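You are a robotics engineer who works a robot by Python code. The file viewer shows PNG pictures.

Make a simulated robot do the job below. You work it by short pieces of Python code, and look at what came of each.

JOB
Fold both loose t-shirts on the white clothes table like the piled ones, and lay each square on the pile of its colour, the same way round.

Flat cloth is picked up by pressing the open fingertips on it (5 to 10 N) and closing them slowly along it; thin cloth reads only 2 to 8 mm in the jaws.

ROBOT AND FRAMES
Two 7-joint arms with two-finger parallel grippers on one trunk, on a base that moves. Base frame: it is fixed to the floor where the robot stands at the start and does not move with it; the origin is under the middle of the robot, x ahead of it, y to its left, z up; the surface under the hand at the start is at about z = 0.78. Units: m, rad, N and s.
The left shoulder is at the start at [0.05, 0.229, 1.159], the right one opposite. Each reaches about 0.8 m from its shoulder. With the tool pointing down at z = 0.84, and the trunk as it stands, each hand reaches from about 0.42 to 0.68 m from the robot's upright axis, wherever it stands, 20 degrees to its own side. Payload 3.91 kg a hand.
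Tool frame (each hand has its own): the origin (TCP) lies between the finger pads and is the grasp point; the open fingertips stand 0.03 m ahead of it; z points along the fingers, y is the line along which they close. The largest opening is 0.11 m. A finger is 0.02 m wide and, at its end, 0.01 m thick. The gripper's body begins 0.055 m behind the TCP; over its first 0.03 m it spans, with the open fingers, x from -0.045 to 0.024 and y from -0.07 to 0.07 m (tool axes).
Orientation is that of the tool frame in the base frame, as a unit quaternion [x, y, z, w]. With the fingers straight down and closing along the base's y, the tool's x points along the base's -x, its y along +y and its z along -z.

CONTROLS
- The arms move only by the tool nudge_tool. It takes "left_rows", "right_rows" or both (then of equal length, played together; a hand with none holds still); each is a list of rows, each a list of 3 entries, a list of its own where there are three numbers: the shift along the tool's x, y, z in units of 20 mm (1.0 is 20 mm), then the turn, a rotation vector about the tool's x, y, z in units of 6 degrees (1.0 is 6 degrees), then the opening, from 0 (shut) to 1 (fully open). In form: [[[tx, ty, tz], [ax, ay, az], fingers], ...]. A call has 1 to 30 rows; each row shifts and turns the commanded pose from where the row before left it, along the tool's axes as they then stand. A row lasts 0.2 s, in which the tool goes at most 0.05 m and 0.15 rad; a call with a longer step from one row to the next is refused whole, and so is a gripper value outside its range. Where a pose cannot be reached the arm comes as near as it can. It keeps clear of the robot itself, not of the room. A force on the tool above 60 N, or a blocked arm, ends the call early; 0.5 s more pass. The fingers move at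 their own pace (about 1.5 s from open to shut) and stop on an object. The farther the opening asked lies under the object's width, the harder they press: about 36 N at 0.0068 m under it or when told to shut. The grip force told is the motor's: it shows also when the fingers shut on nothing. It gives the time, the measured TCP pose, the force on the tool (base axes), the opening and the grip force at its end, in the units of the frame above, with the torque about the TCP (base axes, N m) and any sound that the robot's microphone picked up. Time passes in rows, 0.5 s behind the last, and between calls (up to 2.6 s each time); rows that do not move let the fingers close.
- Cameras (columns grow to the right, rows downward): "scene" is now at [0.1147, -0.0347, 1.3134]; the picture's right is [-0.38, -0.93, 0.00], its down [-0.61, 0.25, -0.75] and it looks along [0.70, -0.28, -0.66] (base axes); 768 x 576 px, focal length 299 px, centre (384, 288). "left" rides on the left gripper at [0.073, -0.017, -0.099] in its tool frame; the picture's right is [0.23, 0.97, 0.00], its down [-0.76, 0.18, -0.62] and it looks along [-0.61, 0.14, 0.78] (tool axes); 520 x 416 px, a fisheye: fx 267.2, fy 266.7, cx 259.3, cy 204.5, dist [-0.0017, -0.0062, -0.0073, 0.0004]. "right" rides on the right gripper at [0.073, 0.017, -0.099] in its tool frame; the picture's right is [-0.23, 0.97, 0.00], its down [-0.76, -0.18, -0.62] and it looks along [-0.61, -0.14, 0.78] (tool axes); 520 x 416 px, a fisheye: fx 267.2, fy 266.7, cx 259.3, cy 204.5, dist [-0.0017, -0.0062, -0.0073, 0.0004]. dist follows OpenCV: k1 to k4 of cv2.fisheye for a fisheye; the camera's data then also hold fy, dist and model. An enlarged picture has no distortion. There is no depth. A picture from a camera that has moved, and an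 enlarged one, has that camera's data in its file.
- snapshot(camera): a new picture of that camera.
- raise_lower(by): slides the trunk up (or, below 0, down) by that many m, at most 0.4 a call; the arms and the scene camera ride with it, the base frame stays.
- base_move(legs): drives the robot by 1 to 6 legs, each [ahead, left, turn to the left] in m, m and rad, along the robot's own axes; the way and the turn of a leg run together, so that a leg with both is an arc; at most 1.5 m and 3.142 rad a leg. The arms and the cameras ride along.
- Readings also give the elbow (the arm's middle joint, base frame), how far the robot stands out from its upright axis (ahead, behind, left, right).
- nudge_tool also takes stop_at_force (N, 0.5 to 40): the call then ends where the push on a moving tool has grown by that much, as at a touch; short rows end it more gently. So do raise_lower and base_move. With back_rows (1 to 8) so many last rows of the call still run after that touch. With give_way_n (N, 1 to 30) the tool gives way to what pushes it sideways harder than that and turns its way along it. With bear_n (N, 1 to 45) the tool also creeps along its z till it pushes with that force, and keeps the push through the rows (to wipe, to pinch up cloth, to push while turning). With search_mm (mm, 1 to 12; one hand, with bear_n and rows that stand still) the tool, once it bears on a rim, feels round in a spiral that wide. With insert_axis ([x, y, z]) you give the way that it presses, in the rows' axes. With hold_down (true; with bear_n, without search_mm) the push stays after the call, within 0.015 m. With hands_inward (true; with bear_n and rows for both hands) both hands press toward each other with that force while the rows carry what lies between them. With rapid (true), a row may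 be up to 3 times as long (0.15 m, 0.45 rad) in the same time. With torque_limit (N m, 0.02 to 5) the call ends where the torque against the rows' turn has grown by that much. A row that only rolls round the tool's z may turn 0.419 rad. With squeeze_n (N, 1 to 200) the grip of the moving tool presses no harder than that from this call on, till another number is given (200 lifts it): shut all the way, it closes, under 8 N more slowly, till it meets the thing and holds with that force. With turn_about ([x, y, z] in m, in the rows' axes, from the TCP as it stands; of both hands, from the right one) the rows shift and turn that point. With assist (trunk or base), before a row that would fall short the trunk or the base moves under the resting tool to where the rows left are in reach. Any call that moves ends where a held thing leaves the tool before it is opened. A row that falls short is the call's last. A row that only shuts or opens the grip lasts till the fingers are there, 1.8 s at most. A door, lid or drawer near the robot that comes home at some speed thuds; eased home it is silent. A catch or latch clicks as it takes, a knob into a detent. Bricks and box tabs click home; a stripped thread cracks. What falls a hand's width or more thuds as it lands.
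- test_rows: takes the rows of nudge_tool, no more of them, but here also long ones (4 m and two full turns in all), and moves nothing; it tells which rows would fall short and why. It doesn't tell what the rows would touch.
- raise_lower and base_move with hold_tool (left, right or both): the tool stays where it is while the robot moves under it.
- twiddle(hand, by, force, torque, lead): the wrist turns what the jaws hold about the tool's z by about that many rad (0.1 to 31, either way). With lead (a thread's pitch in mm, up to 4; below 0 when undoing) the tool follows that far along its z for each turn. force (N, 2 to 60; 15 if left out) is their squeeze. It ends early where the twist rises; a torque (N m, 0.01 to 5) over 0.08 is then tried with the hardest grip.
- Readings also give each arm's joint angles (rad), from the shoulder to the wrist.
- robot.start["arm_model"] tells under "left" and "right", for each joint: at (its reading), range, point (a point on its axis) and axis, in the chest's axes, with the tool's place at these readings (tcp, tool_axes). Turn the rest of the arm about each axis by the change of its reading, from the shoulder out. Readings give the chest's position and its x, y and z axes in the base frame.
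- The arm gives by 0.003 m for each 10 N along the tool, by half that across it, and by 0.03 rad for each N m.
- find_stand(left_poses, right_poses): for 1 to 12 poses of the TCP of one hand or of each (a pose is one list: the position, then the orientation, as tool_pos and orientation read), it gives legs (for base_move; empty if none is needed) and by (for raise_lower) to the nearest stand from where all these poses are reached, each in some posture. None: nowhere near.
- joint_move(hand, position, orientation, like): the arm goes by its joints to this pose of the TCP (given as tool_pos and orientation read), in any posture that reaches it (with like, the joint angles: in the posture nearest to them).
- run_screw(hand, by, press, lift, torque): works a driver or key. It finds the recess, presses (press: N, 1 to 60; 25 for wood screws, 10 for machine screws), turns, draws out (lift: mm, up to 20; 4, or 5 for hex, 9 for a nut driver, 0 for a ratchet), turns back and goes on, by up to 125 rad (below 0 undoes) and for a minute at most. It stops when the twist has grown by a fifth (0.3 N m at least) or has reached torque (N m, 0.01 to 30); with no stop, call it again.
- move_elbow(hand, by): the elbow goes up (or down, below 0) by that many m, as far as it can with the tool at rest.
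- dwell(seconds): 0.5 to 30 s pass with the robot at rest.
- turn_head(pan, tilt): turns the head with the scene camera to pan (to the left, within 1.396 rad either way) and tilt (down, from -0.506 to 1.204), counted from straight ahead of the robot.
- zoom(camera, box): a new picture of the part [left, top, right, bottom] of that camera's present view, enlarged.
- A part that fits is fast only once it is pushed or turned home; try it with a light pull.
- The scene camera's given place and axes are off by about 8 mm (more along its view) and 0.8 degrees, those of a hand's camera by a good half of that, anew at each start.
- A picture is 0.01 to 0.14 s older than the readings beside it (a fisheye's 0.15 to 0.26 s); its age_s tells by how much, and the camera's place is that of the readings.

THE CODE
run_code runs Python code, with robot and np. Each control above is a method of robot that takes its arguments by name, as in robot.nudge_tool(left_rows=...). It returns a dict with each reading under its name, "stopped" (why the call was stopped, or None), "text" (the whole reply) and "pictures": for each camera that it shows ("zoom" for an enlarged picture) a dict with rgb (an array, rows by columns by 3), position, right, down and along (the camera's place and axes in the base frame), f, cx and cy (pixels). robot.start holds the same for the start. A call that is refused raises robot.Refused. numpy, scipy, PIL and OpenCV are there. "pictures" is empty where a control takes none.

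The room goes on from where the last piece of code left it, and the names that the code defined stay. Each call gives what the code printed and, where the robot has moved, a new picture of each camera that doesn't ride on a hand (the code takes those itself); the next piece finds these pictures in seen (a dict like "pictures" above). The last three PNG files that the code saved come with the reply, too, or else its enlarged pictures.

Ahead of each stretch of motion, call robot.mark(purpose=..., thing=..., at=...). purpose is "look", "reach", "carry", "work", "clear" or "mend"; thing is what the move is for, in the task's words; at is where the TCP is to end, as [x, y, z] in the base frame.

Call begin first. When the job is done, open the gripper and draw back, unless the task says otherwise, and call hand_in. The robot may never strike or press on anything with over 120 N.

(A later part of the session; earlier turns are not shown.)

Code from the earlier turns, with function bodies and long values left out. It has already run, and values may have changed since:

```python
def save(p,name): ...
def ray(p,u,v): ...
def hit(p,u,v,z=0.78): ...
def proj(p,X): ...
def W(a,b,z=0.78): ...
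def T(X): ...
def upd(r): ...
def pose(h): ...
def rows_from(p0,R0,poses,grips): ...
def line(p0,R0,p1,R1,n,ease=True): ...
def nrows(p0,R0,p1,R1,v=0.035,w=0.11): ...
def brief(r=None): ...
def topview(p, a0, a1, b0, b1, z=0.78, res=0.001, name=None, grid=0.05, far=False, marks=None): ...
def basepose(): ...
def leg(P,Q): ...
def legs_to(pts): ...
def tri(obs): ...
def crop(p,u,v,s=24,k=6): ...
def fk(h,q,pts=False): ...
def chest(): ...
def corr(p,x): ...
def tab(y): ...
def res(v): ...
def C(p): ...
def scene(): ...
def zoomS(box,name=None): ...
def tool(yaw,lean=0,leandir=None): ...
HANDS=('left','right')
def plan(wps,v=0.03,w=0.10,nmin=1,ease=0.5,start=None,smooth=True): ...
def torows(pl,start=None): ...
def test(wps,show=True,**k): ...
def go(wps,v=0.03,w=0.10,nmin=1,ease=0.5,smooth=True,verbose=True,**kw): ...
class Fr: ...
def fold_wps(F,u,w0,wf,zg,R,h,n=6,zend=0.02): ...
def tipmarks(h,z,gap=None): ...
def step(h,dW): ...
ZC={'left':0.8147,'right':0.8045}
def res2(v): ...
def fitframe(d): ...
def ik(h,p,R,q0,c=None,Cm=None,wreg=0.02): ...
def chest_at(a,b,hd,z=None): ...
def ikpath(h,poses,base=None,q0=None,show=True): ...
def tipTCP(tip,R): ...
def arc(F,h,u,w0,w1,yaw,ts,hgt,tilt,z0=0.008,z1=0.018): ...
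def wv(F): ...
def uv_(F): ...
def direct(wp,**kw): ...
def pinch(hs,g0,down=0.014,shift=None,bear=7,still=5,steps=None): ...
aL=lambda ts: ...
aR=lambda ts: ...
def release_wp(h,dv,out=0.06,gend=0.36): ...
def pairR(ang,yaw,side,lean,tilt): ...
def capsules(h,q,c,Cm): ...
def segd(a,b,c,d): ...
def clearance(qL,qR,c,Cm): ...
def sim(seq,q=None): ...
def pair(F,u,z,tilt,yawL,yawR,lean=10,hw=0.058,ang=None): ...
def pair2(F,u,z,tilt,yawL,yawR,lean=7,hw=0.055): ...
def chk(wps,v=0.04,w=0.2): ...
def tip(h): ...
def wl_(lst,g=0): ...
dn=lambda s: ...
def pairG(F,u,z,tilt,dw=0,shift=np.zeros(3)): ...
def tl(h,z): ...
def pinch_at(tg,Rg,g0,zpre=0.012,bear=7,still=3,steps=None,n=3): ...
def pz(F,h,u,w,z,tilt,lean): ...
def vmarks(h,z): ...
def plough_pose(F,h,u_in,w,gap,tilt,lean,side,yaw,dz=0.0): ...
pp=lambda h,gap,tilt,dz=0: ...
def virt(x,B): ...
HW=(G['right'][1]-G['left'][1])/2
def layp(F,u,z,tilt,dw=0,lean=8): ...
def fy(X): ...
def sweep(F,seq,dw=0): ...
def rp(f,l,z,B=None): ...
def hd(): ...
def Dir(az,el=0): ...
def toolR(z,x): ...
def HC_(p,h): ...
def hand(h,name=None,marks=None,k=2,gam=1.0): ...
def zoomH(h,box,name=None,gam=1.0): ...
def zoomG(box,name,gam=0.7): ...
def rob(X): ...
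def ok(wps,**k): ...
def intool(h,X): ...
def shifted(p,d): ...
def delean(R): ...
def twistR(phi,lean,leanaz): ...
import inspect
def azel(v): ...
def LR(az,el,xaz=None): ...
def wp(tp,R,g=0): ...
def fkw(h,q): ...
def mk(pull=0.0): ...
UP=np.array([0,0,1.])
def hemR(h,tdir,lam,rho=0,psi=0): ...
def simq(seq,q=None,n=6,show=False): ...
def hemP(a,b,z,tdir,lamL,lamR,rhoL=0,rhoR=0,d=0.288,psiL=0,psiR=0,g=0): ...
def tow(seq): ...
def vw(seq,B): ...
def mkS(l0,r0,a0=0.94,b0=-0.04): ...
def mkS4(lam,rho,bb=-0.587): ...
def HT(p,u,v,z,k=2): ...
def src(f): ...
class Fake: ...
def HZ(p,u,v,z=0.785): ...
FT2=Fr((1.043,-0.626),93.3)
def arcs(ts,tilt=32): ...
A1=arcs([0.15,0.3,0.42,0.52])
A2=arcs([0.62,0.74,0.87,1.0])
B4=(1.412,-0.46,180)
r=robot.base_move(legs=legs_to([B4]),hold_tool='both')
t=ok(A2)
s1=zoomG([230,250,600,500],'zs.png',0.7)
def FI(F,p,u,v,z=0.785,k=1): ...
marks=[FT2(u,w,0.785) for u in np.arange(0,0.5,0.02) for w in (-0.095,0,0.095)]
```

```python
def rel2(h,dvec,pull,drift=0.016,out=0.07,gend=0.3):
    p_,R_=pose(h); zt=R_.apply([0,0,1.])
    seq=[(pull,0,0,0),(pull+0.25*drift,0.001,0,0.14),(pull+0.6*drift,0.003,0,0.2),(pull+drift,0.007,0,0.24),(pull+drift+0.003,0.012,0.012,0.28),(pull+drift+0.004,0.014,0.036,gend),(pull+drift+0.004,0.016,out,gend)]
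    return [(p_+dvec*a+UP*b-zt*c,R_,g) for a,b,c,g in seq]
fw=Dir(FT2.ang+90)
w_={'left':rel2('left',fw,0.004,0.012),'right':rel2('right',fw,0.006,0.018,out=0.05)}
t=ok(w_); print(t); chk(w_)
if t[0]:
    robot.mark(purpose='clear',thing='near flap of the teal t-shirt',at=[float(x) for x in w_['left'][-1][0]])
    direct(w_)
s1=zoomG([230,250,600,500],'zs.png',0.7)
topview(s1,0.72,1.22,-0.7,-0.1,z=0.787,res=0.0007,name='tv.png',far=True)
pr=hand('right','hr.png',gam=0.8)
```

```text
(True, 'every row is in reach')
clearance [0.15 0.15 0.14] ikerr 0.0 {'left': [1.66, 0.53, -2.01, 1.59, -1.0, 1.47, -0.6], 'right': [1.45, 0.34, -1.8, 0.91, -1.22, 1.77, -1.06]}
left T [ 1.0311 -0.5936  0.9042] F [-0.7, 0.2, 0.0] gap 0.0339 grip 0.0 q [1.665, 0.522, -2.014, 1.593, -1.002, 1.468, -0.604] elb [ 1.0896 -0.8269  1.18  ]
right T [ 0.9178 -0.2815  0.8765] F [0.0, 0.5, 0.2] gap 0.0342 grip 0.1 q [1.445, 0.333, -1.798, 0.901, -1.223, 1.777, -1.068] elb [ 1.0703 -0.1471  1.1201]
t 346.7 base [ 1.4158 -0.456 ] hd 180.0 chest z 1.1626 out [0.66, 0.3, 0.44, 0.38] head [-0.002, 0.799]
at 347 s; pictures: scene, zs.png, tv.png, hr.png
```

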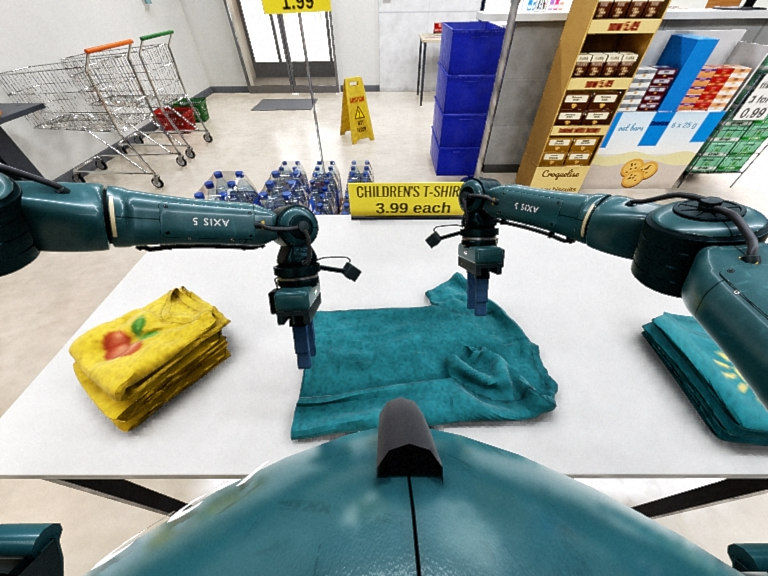

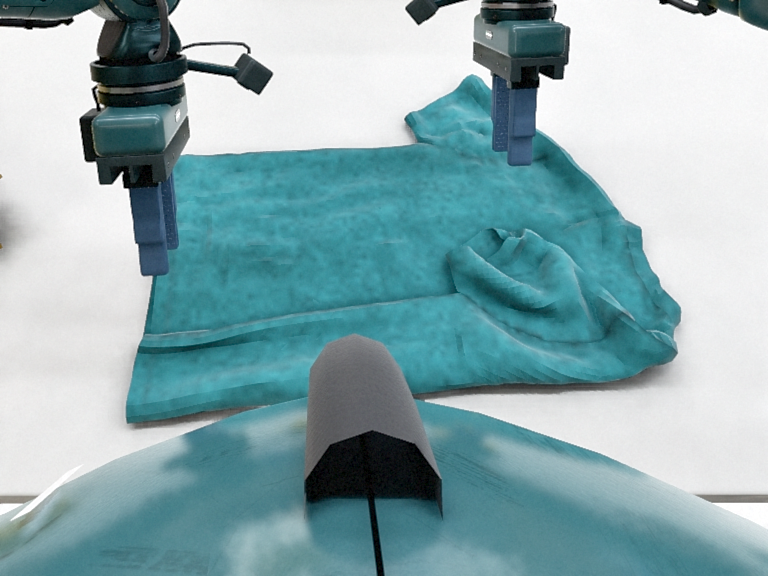

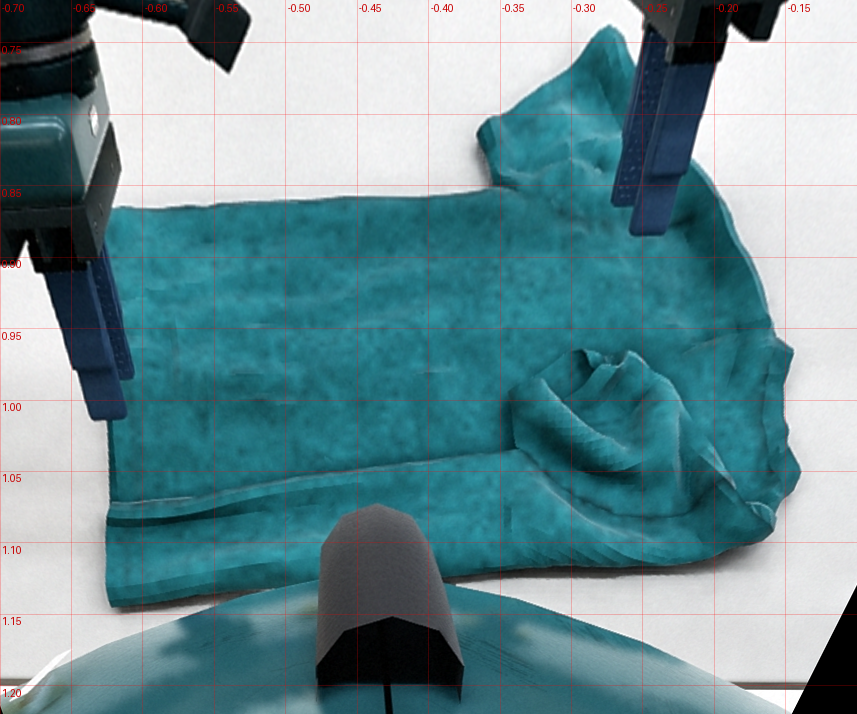

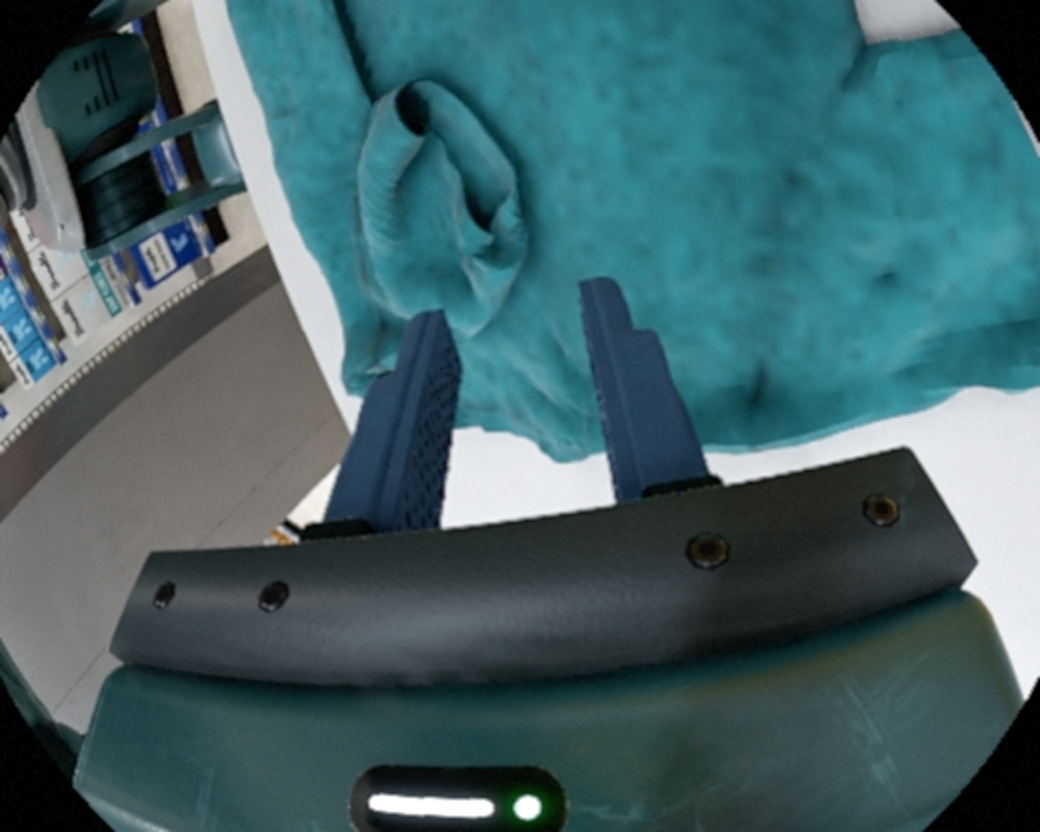

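```python
RLv=tool(FT2.ang+180); RRv=tool(FT2.ang)
pL=FT2(0.03,0.16,ZC['left']+0.04); pR=W(0.788,-0.293,ZC['right']+0.055)
RRf=tool(FT2.ang,4,180)
w_={'left':[(pL,RLv,0.3)],'right':[(pR,RRv,0.3)]}
t=ok(w_); print(t); chk(w_)
print(ok({'right':[(pR,RRv,0.3),(W(0.778,-0.293,ZC['right']-0.003),RRv,0.3)]}))
if t[0]:
    robot.mark(purpose='reach',thing='far hem corner and sleeve of the teal t-shirt',at=[float(x) for x in FT2(0.03,0.16,ZC['left'])])
    go(w_,v=0.035)
pl=hand('left','hl.png',marks=tipmarks('left',0.782),gam=0.8); pr=hand('right','hr.png',marks=tipmarks('right',0.775),gam=0.8)
s1=zoomG([400,240,530,340],'zs.png',0.7)
```

```text
(True, 'every row is in reach')
clearance [0.14 0.14 0.13 0.13] ikerr 0.0 {'left': [1.63, 0.41, -2.07, 1.32, -1.38, 1.12, -0.66], 'right': [1.45, 0.19, -1.81, 0.63, -1.43, 1.32, -1.2]}
(False, 'right hand would fall short: row 4 (row 4: the arm is stretched; short by 0.01 m and 0.0 rad; the last pose is in reach with the trunk moved by -0.05 m; with assist the robot looks for a place from which the rows are in reach)')
left T [ 0.8817 -0.6056  0.8545] F [0.0, 0.0, -0.1] gap 0.0339 grip 0.0 q [1.644, 0.412, -2.08, 1.325, -1.374, 1.127, -0.663] elb [ 1.0761 -0.7968  1.17  ]
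right T [ 0.7872 -0.2929  0.8591] F [0.2, 0.4, 0.1] gap 0.0342 grip 0.2 q [1.449, 0.188, -1.789, 0.618, -1.449, 1.337, -1.204] elb [ 1.0613 -0.1909  1.1172]
t 348.5 base [ 1.4158 -0.456 ] hd 179.9 chest z 1.1589 out [0.69, 0.3, 0.41, 0.33] head [-0.002, 0.799]
err {'left': ([0.0002, -0.0004, -0.0002], np.float64(0.3)), 'right': ([-0.0008, 0.0001, -0.0004], np.float64(0.5))}
at 349 s; pictures: scene, hl.png, hr.png, zs.png
```

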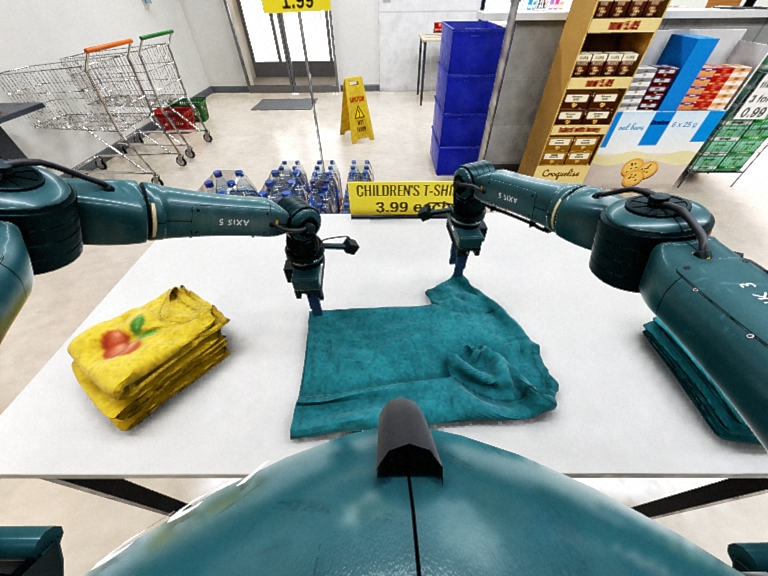

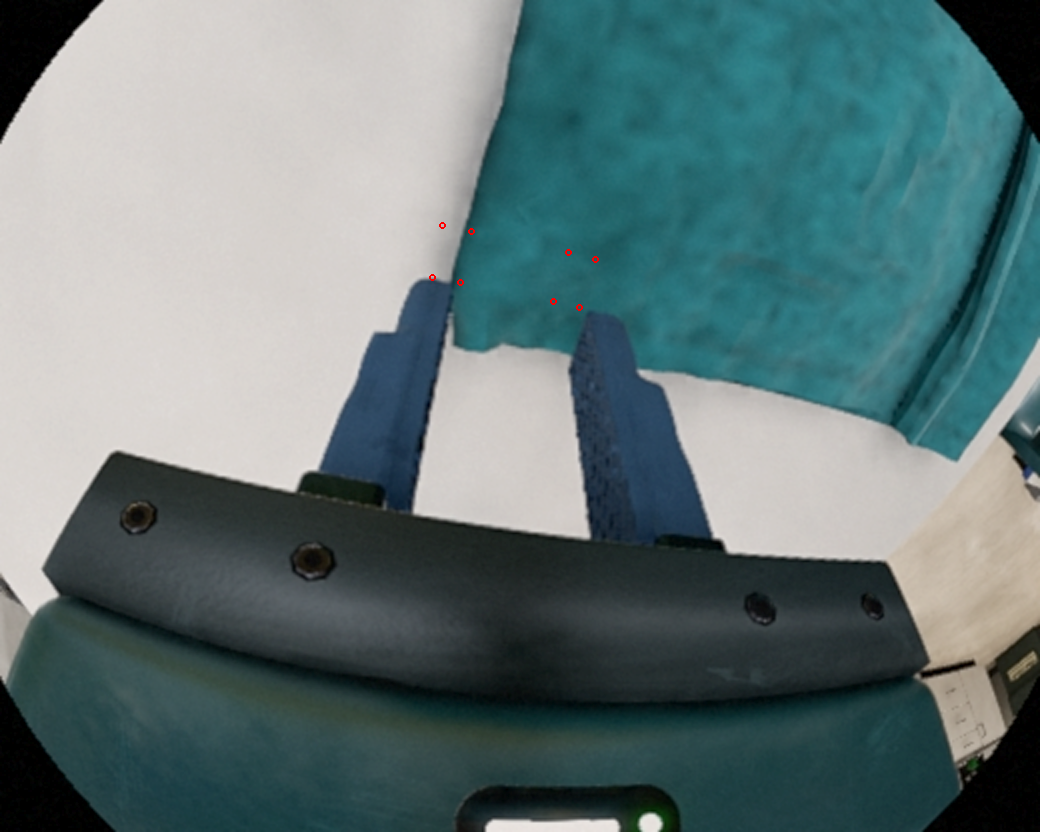

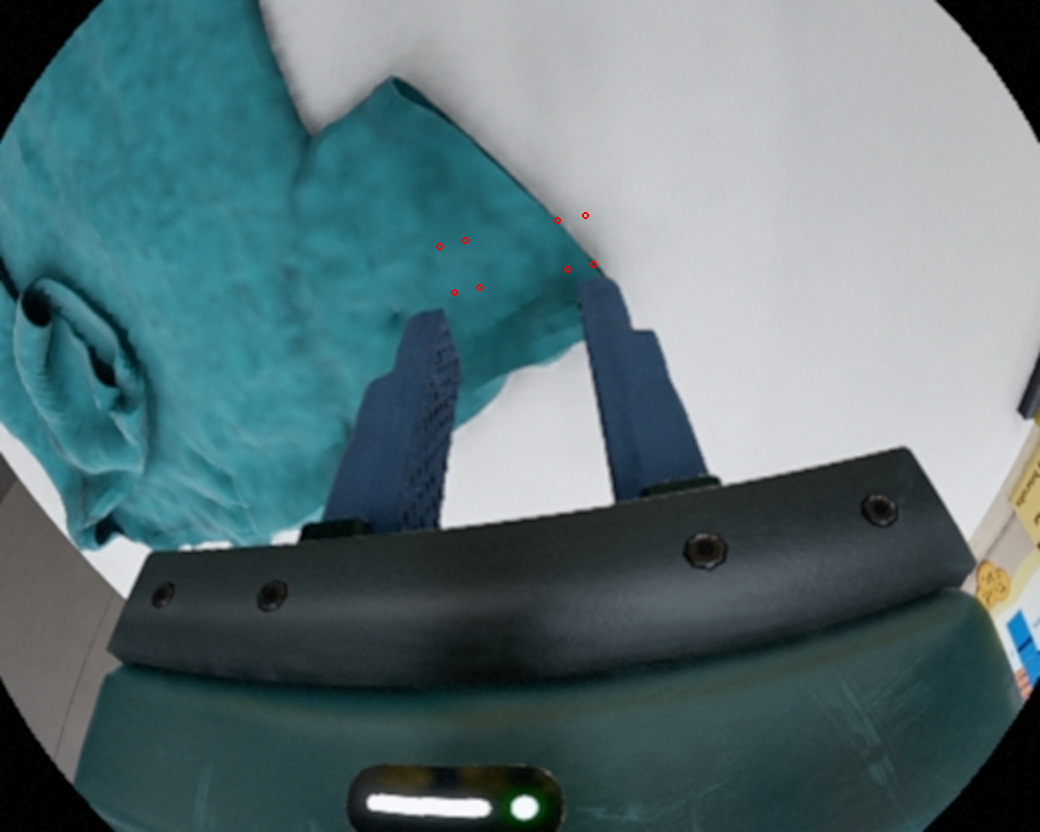

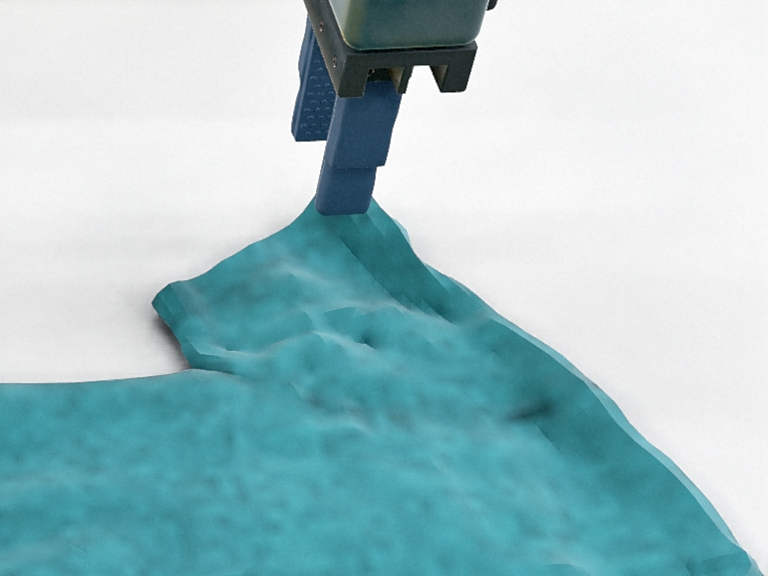

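```python
for a_ in [0.785,0.788,0.791]:
    print(a_,ok({'right':[(W(a_,-0.289,ZC['right']+0.014),RRv,0.3),(W(a_,-0.289,ZC['right']-0.004),RRv,0.3)]}))
print('cuff',HT(pr,557,218,0.777),HT(pr,600,272,0.785),HT(pr,392,77,0.785), 'L edge',HT(pl,462,240,0.784),HT(pl,455,346,0.784))
```

```text
0.785 (True, 'every row is in reach')
0.788 (True, 'every row is in reach')
0.791 (True, 'every row is in reach')
cuff [ 0.7711 -0.305   0.777 ] [ 0.7587 -0.2852  0.785 ] [ 0.8146 -0.366   0.785 ] L edge [ 0.8621 -0.6     0.784 ] [ 0.8696 -0.6421  0.784 ]
at 349 s; pictures: scene
```

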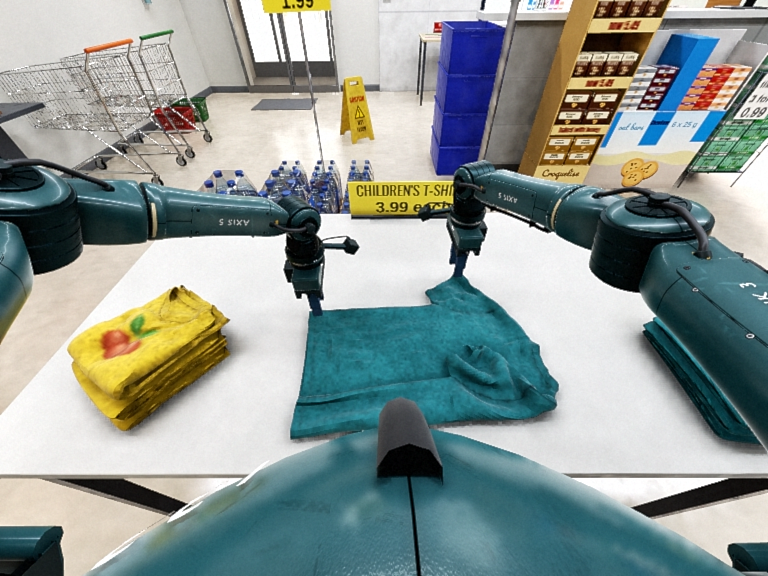

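```python
w_={'left':[(W(0.880,-0.609,ZC['left']+0.014),RLv,0.3)],'right':[(W(0.785,-0.286,ZC['right']+0.014),RRv,0.3)]}
go(w_,v=0.025,verbose=False)
pinch(['left','right'],0.3,down=0.014,still=4)
pl=hand('left','hl.png',gam=0.8); pr=hand('right','hr.png',gam=0.8)
s1=zoomG([270,250,580,460],'zs.png',0.7)
```

```text
left T [ 0.8801 -0.609   0.8145] F [1.0, 0.0, 7.2] gap 0.0045 grip 4.8 q [1.555, 0.393, -2.086, 1.255, -1.405, 1.066, -0.689] elb [ 1.0743 -0.7912  1.144 ]
right T [ 0.7852 -0.2868  0.8047] F [-0.2, 0.7, 6.9] gap 0.0045 grip 8.5 q [1.333, 0.098, -1.777, 0.393, -1.447, 1.255, -1.321] elb [ 1.0653 -0.2193  1.082 ]
t 357.2 base [ 1.4158 -0.456 ] hd 180.0 chest z 1.159 out [0.69, 0.3, 0.41, 0.3] head [-0.002, 0.799]
at 357 s; pictures: scene, hl.png, hr.png, zs.png
```

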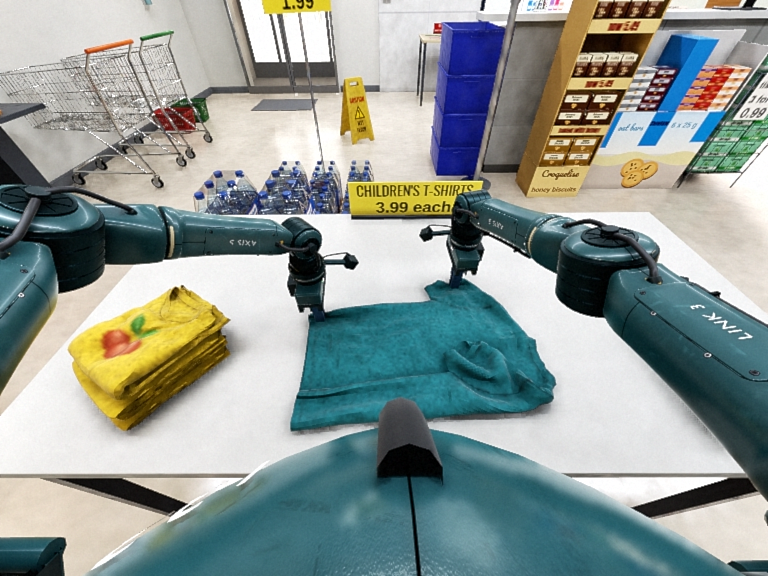

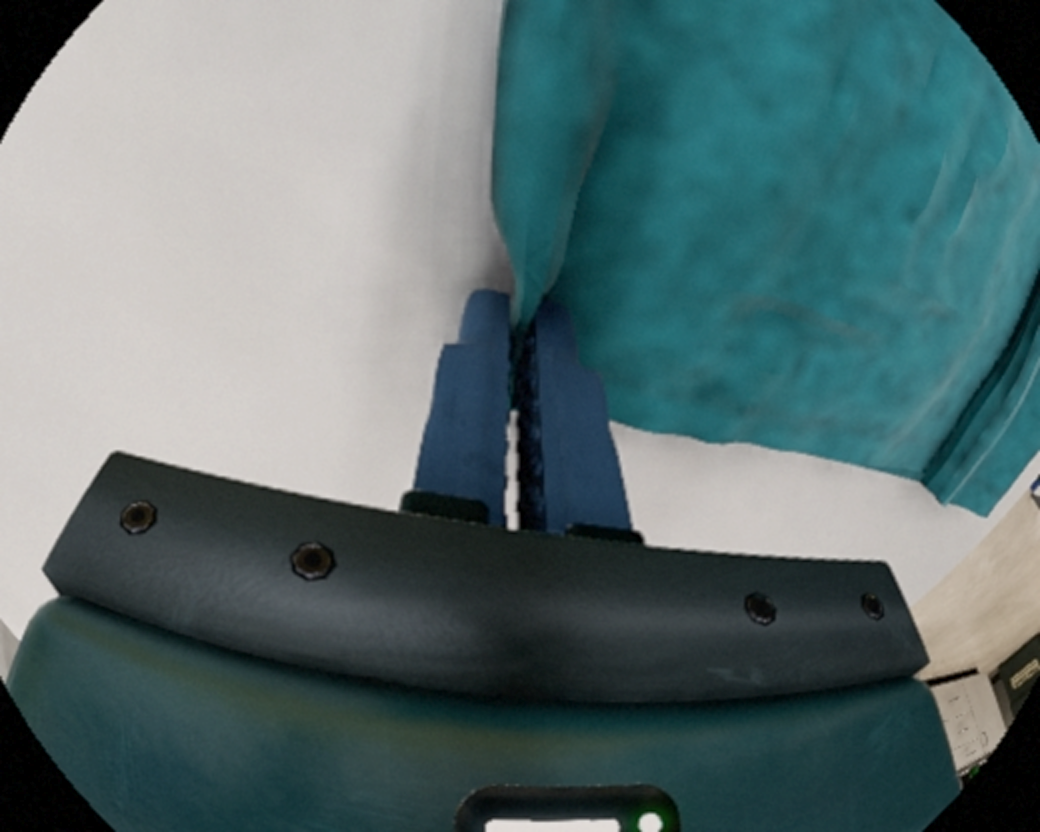

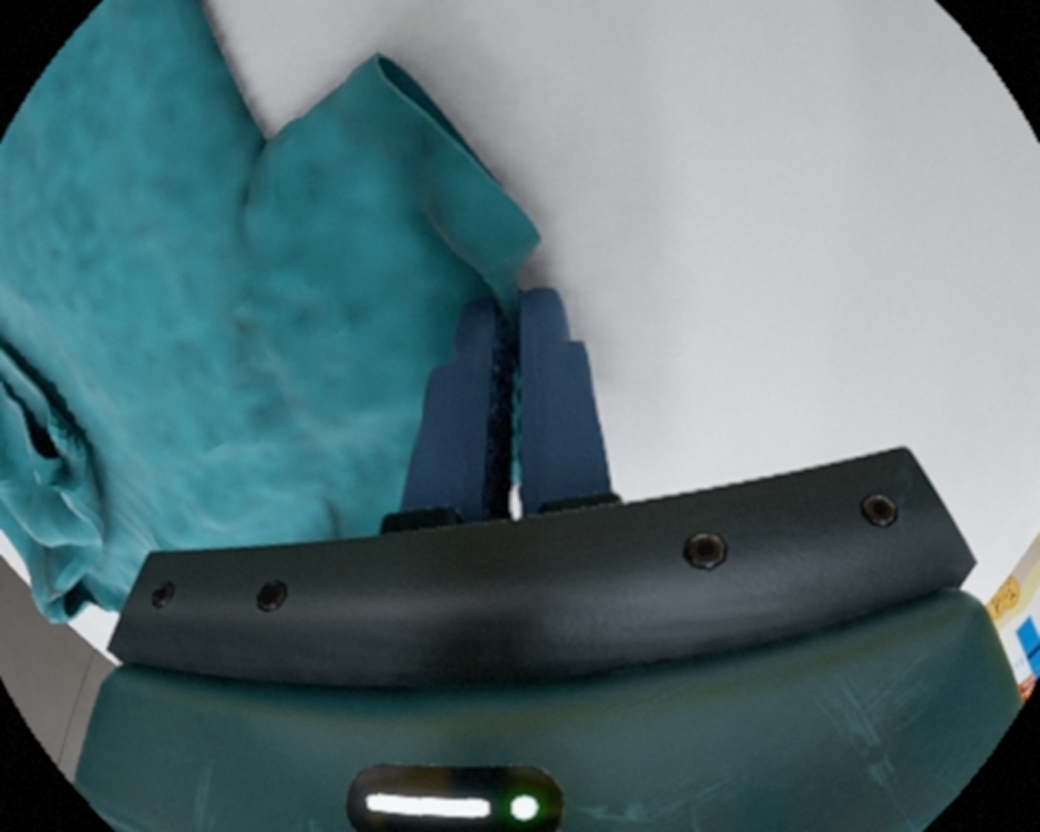

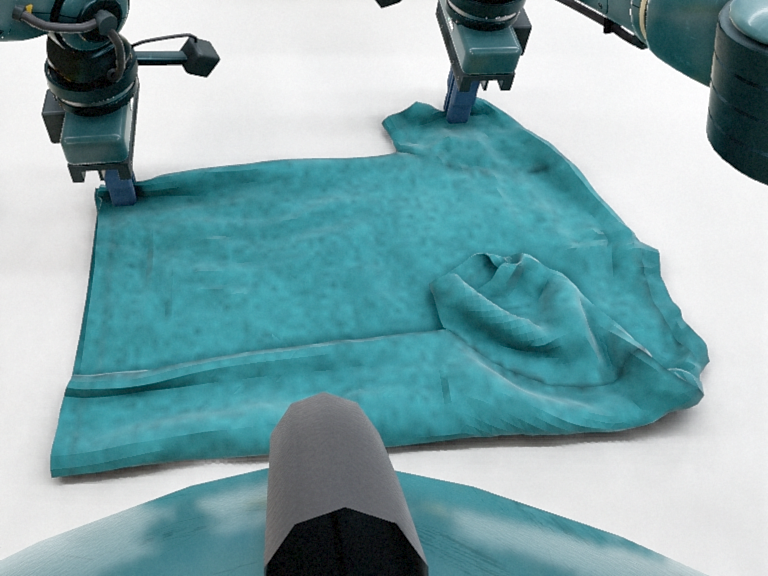

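```python
for nm,px,z in [('hem fold',(51,476),0.782),('e1',(150,467),0.783),('e2',(260,455),0.785),('e3',(400,446),0.785),('e4',(520,434),0.785),('e5',(620,430),0.785),('sh',(699,403),0.785),('neckN',(709,360),0.785),('neckF',(658,249),0.785),('hem',(88,290),0.785),('far',(280,161),0.785),('apF',(398,153),0.785)]:
    print(nm,FI(FT2,s1,*px,z))
print({h:FT2.inv(T(tip(h))[:2]) for h in HANDS})
```

```text
hem fold [-0.0058 -0.0871]
e1 [ 0.0623 -0.0859]
e2 [ 0.1388 -0.0835]
e3 [ 0.2372 -0.0837]
e4 [ 0.3235 -0.081 ]
e5 [ 0.395  -0.0829]
sh [ 0.4596 -0.0675]
neckN [ 0.4822 -0.0356]
neckF [0.4853 0.0652]
hem [0.0028 0.0575]
far [0.1689 0.1872]
apF [0.2827 0.1895]
{'left': array([0.0265, 0.1617]), 'right': array([0.3534, 0.2382])}
at 357 s; pictures: none, as the robot has not moved
```

```python
FT3=Fr(tuple(T(FT2(-0.003,0.0115,0))[:2]),FT2.ang)
g0={h:FT3.inv(T(tip(h))[:2]) for h in HANDS}; print(g0)
ts=[0.06,0.15,0.3,0.42,0.54,0.66,0.78,0.9,1.0]
A={'left':arc(FT3,'left',g0['left'][0],g0['left'][1],0.206-g0['left'][1],FT3.ang+180,ts,0.032,33,z0=0.008,z1=0.018),
   'right':arc(FT3,'right',g0['right'][0],g0['right'][1],0.209-g0['right'][1],FT3.ang,ts,0.085,33,z0=0.008,z1=0.033)}
for h in HANDS:
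    x=A[h][-1]; M=x[1].as_matrix(); tp=T(x[0]+0.03*M[:,2]); print(np.round(FT3.inv(tp[:2]),3),round(tp[2],4), np.round(T(M[:,2]+W(0,0,0)),2))
t=ok(A); print(t); chk(A)
if t[0]:
    robot.mark(purpose='work',thing='fold the far side of the teal t-shirt in',at=[float(x) for x in A['right'][-1][0]])
    go(A,v=0.02,w=0.07)
s1=zoomG([270,280,580,460],'zs.png',0.7)
pl=hand('left','hl.png',gam=0.8); pr=hand('right','hr.png',gam=0.8)
```

```text
{'left': array([0.0295, 0.1502]), 'right': array([0.3564, 0.2267])}
[0.03  0.056] 0.8027 [-0.54 -0.03 -0.84]
[ 0.356 -0.018] 0.8075 [-0.54 -0.03 -0.84]
(True, 'every row is in reach')
clearance [0.14 0.14 0.13 0.13 0.13 0.13 0.14 0.14 0.14] ikerr 0.0 {'left': [1.59, 0.59, -2.23, 2.11, -2.56, 1.16, 0.4], 'right': [1.32, 0.95, -2.02, 2.33, -2.76, 1.22, 0.1]}
left T [ 0.9907 -0.6035  0.8248] F [1.2, -0.7, -0.4] gap 0.0045 grip 4.1 q [1.588, 0.588, -2.241, 2.103, -2.557, 1.154, 0.403] elb [ 1.1006 -0.8476  1.152 ]
right T [ 1.0455 -0.2705  0.8299] F [-0.3, 0.2, 0.2] gap 0.0042 grip 7.7 q [1.395, 0.932, -2.108, 2.327, -2.768, 1.196, 0.15] elb [1.1729 0.0083 1.115 ]
t 361.2 base [ 1.4158 -0.456 ] hd 180.0 chest z 1.1597 out [0.45, 0.3, 0.46, 0.54] head [-0.002, 0.799]
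err {'left': ([0.0001, -0.0011, -0.0031], np.float64(0.5)), 'right': ([0.0004, 0.0014, -0.0028], np.float64(0.2))}
at 361 s; pictures: scene, zs.png, hl.png, hr.png
```

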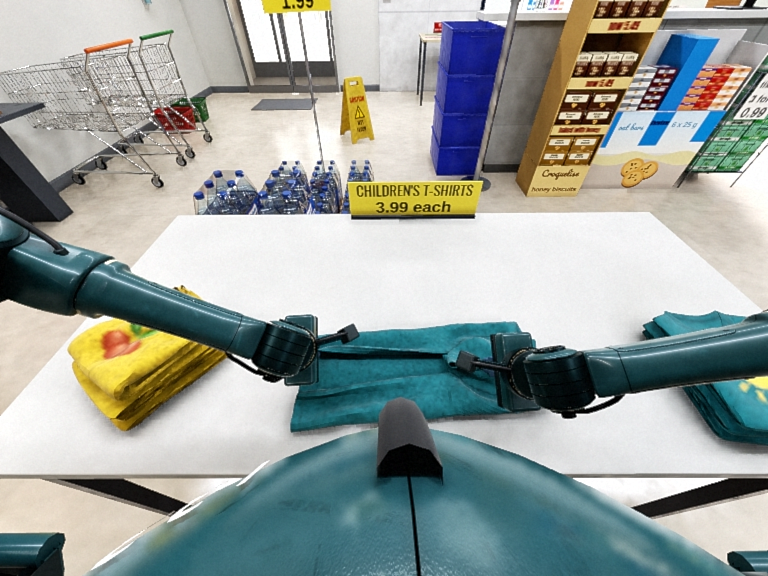

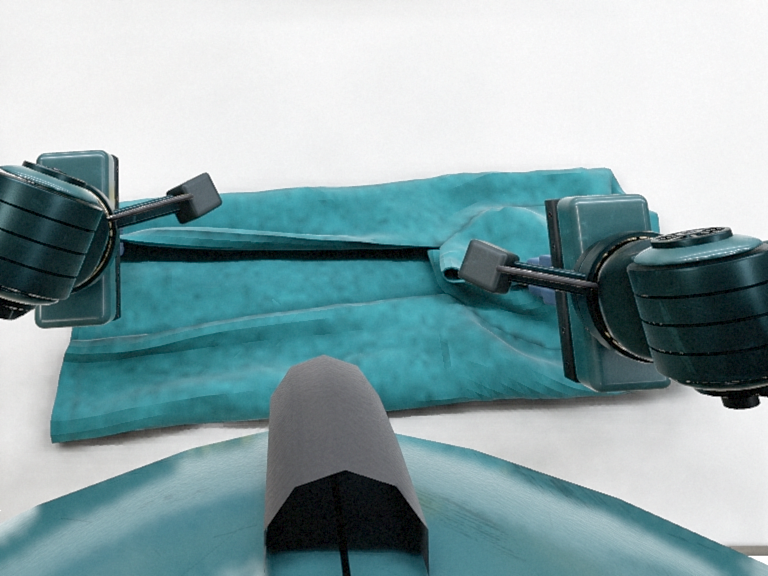

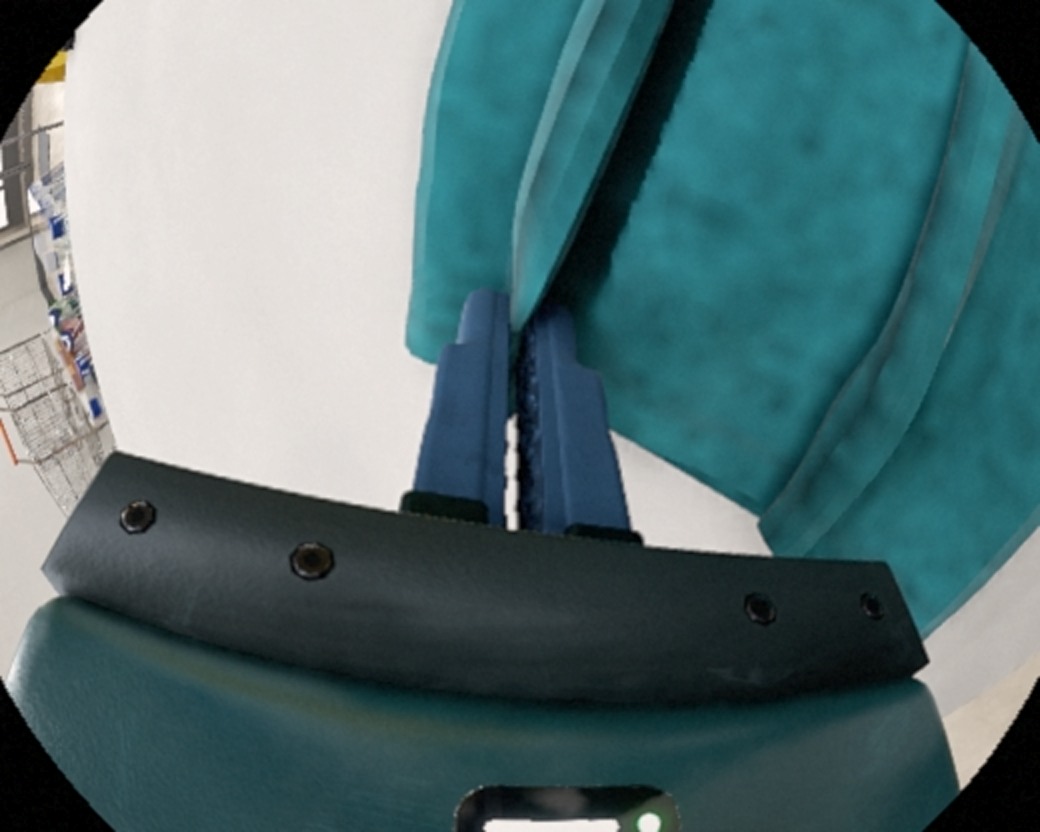

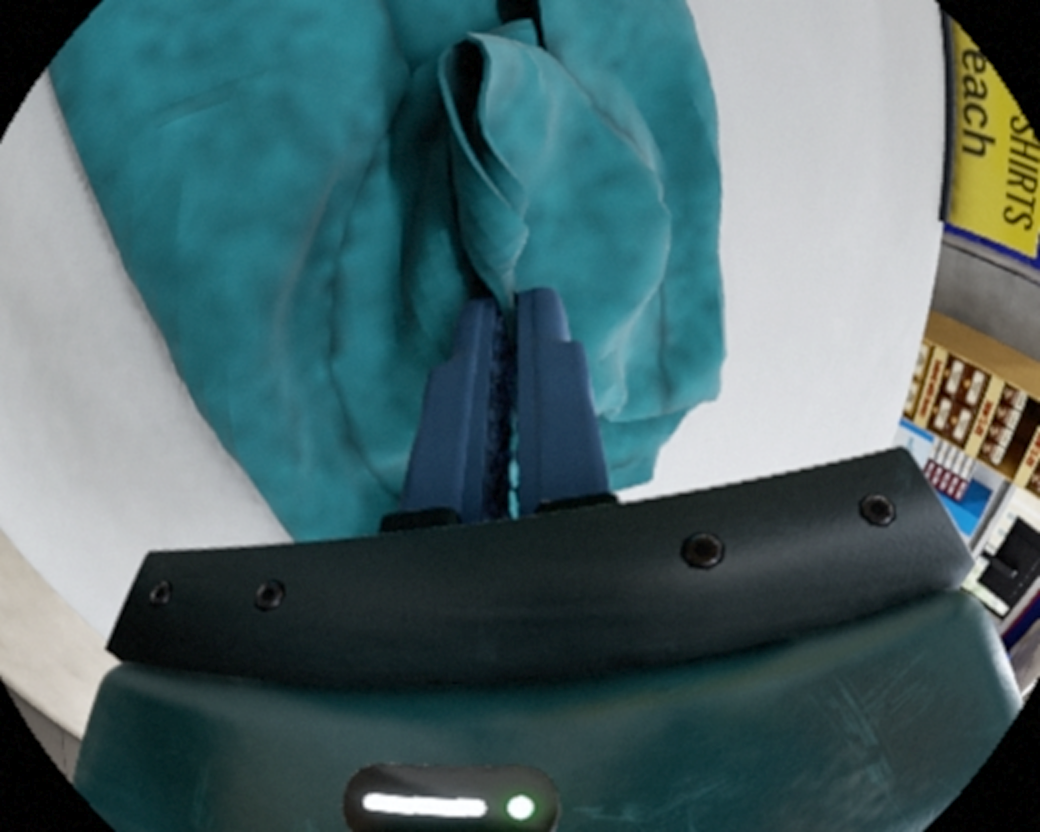

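```python
for nm,px in [('f1',(130,200)),('f2',(240,193)),('f3',(330,186)),('f4',(440,176)),('f5',(520,171)),('f6',(608,168))]:
    print(nm,FI(FT3,s1,*px,0.79),FI(FT3,s1,*px,0.80))
for nm,px in [('n0',(51,442)),('n1',(200,427)),('n2',(420,408)),('n3',(540,398))]: print(nm,FI(FT3,s1,*px,0.785))
for px in [(408,345),(416,200),(435,60)]: print('L',FI(FT3,pl,*px,0.79,k=2),FI(FT3,pl,*px,0.80,k=2))
for px in [(690,10),(718,140),(722,280),(720,398)]: print('R',FI(FT3,pr,*px,0.785,k=2),FI(FT3,pr,*px,0.795,k=2))
for px in [(50,70),(130,280),(200,410),(290,530)]: print('Rn',FI(FT3,pr,*px,0.78,k=2),FI(FT3,pr,*px,0.79,k=2))
```

```text
f1 [0.0371 0.094 ] [0.0392 0.0868]
f2 [0.1322 0.0949] [0.1326 0.0877]
f3 [0.2111 0.097 ] [0.21   0.0897]
f4 [0.3094 0.1012] [0.3063 0.0938]
f5 [0.3813 0.1018] [0.3769 0.0944]
f6 [0.4602 0.0997] [0.4544 0.0924]
n0 [-0.0017 -0.1009]
n1 [ 0.1    -0.0976]
n2 [ 0.2544 -0.0947]
n3 [ 0.3405 -0.0934]
L [-0.0035  0.0982] [0.0048 0.0905]
L [0.049 0.104] [0.0531 0.0959]
L [0.0938 0.107 ] [0.0944 0.0986]
R [0.2782 0.0935] [0.2786 0.0815]
R [0.3329 0.0994] [0.3293 0.0869]
R [0.3964 0.0959] [0.3883 0.0837]
R [0.4637 0.0939] [0.4507 0.0818]
Rn [ 0.2399 -0.1053] [ 0.243  -0.1032]
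Rn [ 0.3029 -0.1062] [ 0.3016 -0.1039]
Rn [ 0.3454 -0.1076] [ 0.3411 -0.1053]
Rn [ 0.3996 -0.1067] [ 0.3916 -0.1044]
at 361 s; pictures: none, as the robot has not moved
```

```python
bw=Dir(FT3.ang-90)
w_={'left':rel2('left',bw,0.001,0.014,out=0.06),'right':rel2('right',bw,0.002,0.018,out=0.05)}
t=ok(w_); print(t); chk(w_)
if t[0]:
    robot.mark(purpose='clear',thing='far flap of the teal t-shirt',at=[float(x) for x in w_['left'][-1][0]])
    direct(w_)
s1=zoomG([270,280,580,460],'zs.png',0.7)
pl=hand('left','hl.png',gam=0.8); pr=hand('right','hr.png',gam=0.8)
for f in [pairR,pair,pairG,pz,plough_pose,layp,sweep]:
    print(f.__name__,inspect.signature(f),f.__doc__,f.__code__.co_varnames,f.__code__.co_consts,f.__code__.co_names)
print(HW)
```

```text
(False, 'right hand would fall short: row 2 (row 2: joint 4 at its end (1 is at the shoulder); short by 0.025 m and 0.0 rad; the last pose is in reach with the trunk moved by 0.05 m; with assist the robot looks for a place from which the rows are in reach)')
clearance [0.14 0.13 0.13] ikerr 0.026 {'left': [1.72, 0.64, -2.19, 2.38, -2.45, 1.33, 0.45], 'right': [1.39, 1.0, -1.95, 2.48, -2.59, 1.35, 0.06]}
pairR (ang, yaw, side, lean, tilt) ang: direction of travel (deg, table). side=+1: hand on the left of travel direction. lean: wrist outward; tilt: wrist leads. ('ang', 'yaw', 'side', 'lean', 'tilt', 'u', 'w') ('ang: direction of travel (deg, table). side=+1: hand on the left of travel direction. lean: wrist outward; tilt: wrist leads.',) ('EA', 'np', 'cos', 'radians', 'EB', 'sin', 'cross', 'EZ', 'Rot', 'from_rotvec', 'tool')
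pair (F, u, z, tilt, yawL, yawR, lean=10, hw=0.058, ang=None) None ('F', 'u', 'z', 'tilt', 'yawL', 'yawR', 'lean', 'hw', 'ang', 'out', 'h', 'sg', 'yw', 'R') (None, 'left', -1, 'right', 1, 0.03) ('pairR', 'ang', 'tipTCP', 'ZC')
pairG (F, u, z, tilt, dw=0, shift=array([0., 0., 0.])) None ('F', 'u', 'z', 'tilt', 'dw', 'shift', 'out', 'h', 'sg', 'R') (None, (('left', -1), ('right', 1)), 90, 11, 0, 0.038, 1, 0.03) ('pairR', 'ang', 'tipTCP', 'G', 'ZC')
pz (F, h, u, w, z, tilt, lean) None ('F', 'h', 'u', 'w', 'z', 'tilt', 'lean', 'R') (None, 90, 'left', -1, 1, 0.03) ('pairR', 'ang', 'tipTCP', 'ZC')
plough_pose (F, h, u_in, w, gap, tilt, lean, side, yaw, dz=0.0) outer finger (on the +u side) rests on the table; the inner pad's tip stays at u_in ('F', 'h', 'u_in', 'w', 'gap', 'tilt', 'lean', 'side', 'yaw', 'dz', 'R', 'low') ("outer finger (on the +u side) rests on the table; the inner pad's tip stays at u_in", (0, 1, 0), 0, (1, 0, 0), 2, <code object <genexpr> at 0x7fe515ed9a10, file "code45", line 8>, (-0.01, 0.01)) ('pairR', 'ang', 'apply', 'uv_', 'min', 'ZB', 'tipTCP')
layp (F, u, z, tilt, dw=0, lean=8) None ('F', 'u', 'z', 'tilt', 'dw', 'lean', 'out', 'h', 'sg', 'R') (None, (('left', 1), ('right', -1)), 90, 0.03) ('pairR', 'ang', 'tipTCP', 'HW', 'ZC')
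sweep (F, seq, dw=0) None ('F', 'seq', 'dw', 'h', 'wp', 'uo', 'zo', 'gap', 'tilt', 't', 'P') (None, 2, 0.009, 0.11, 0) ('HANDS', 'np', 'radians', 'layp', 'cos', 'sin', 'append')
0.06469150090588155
at 361 s; pictures: scene, zs.png, hl.png, hr.png
```

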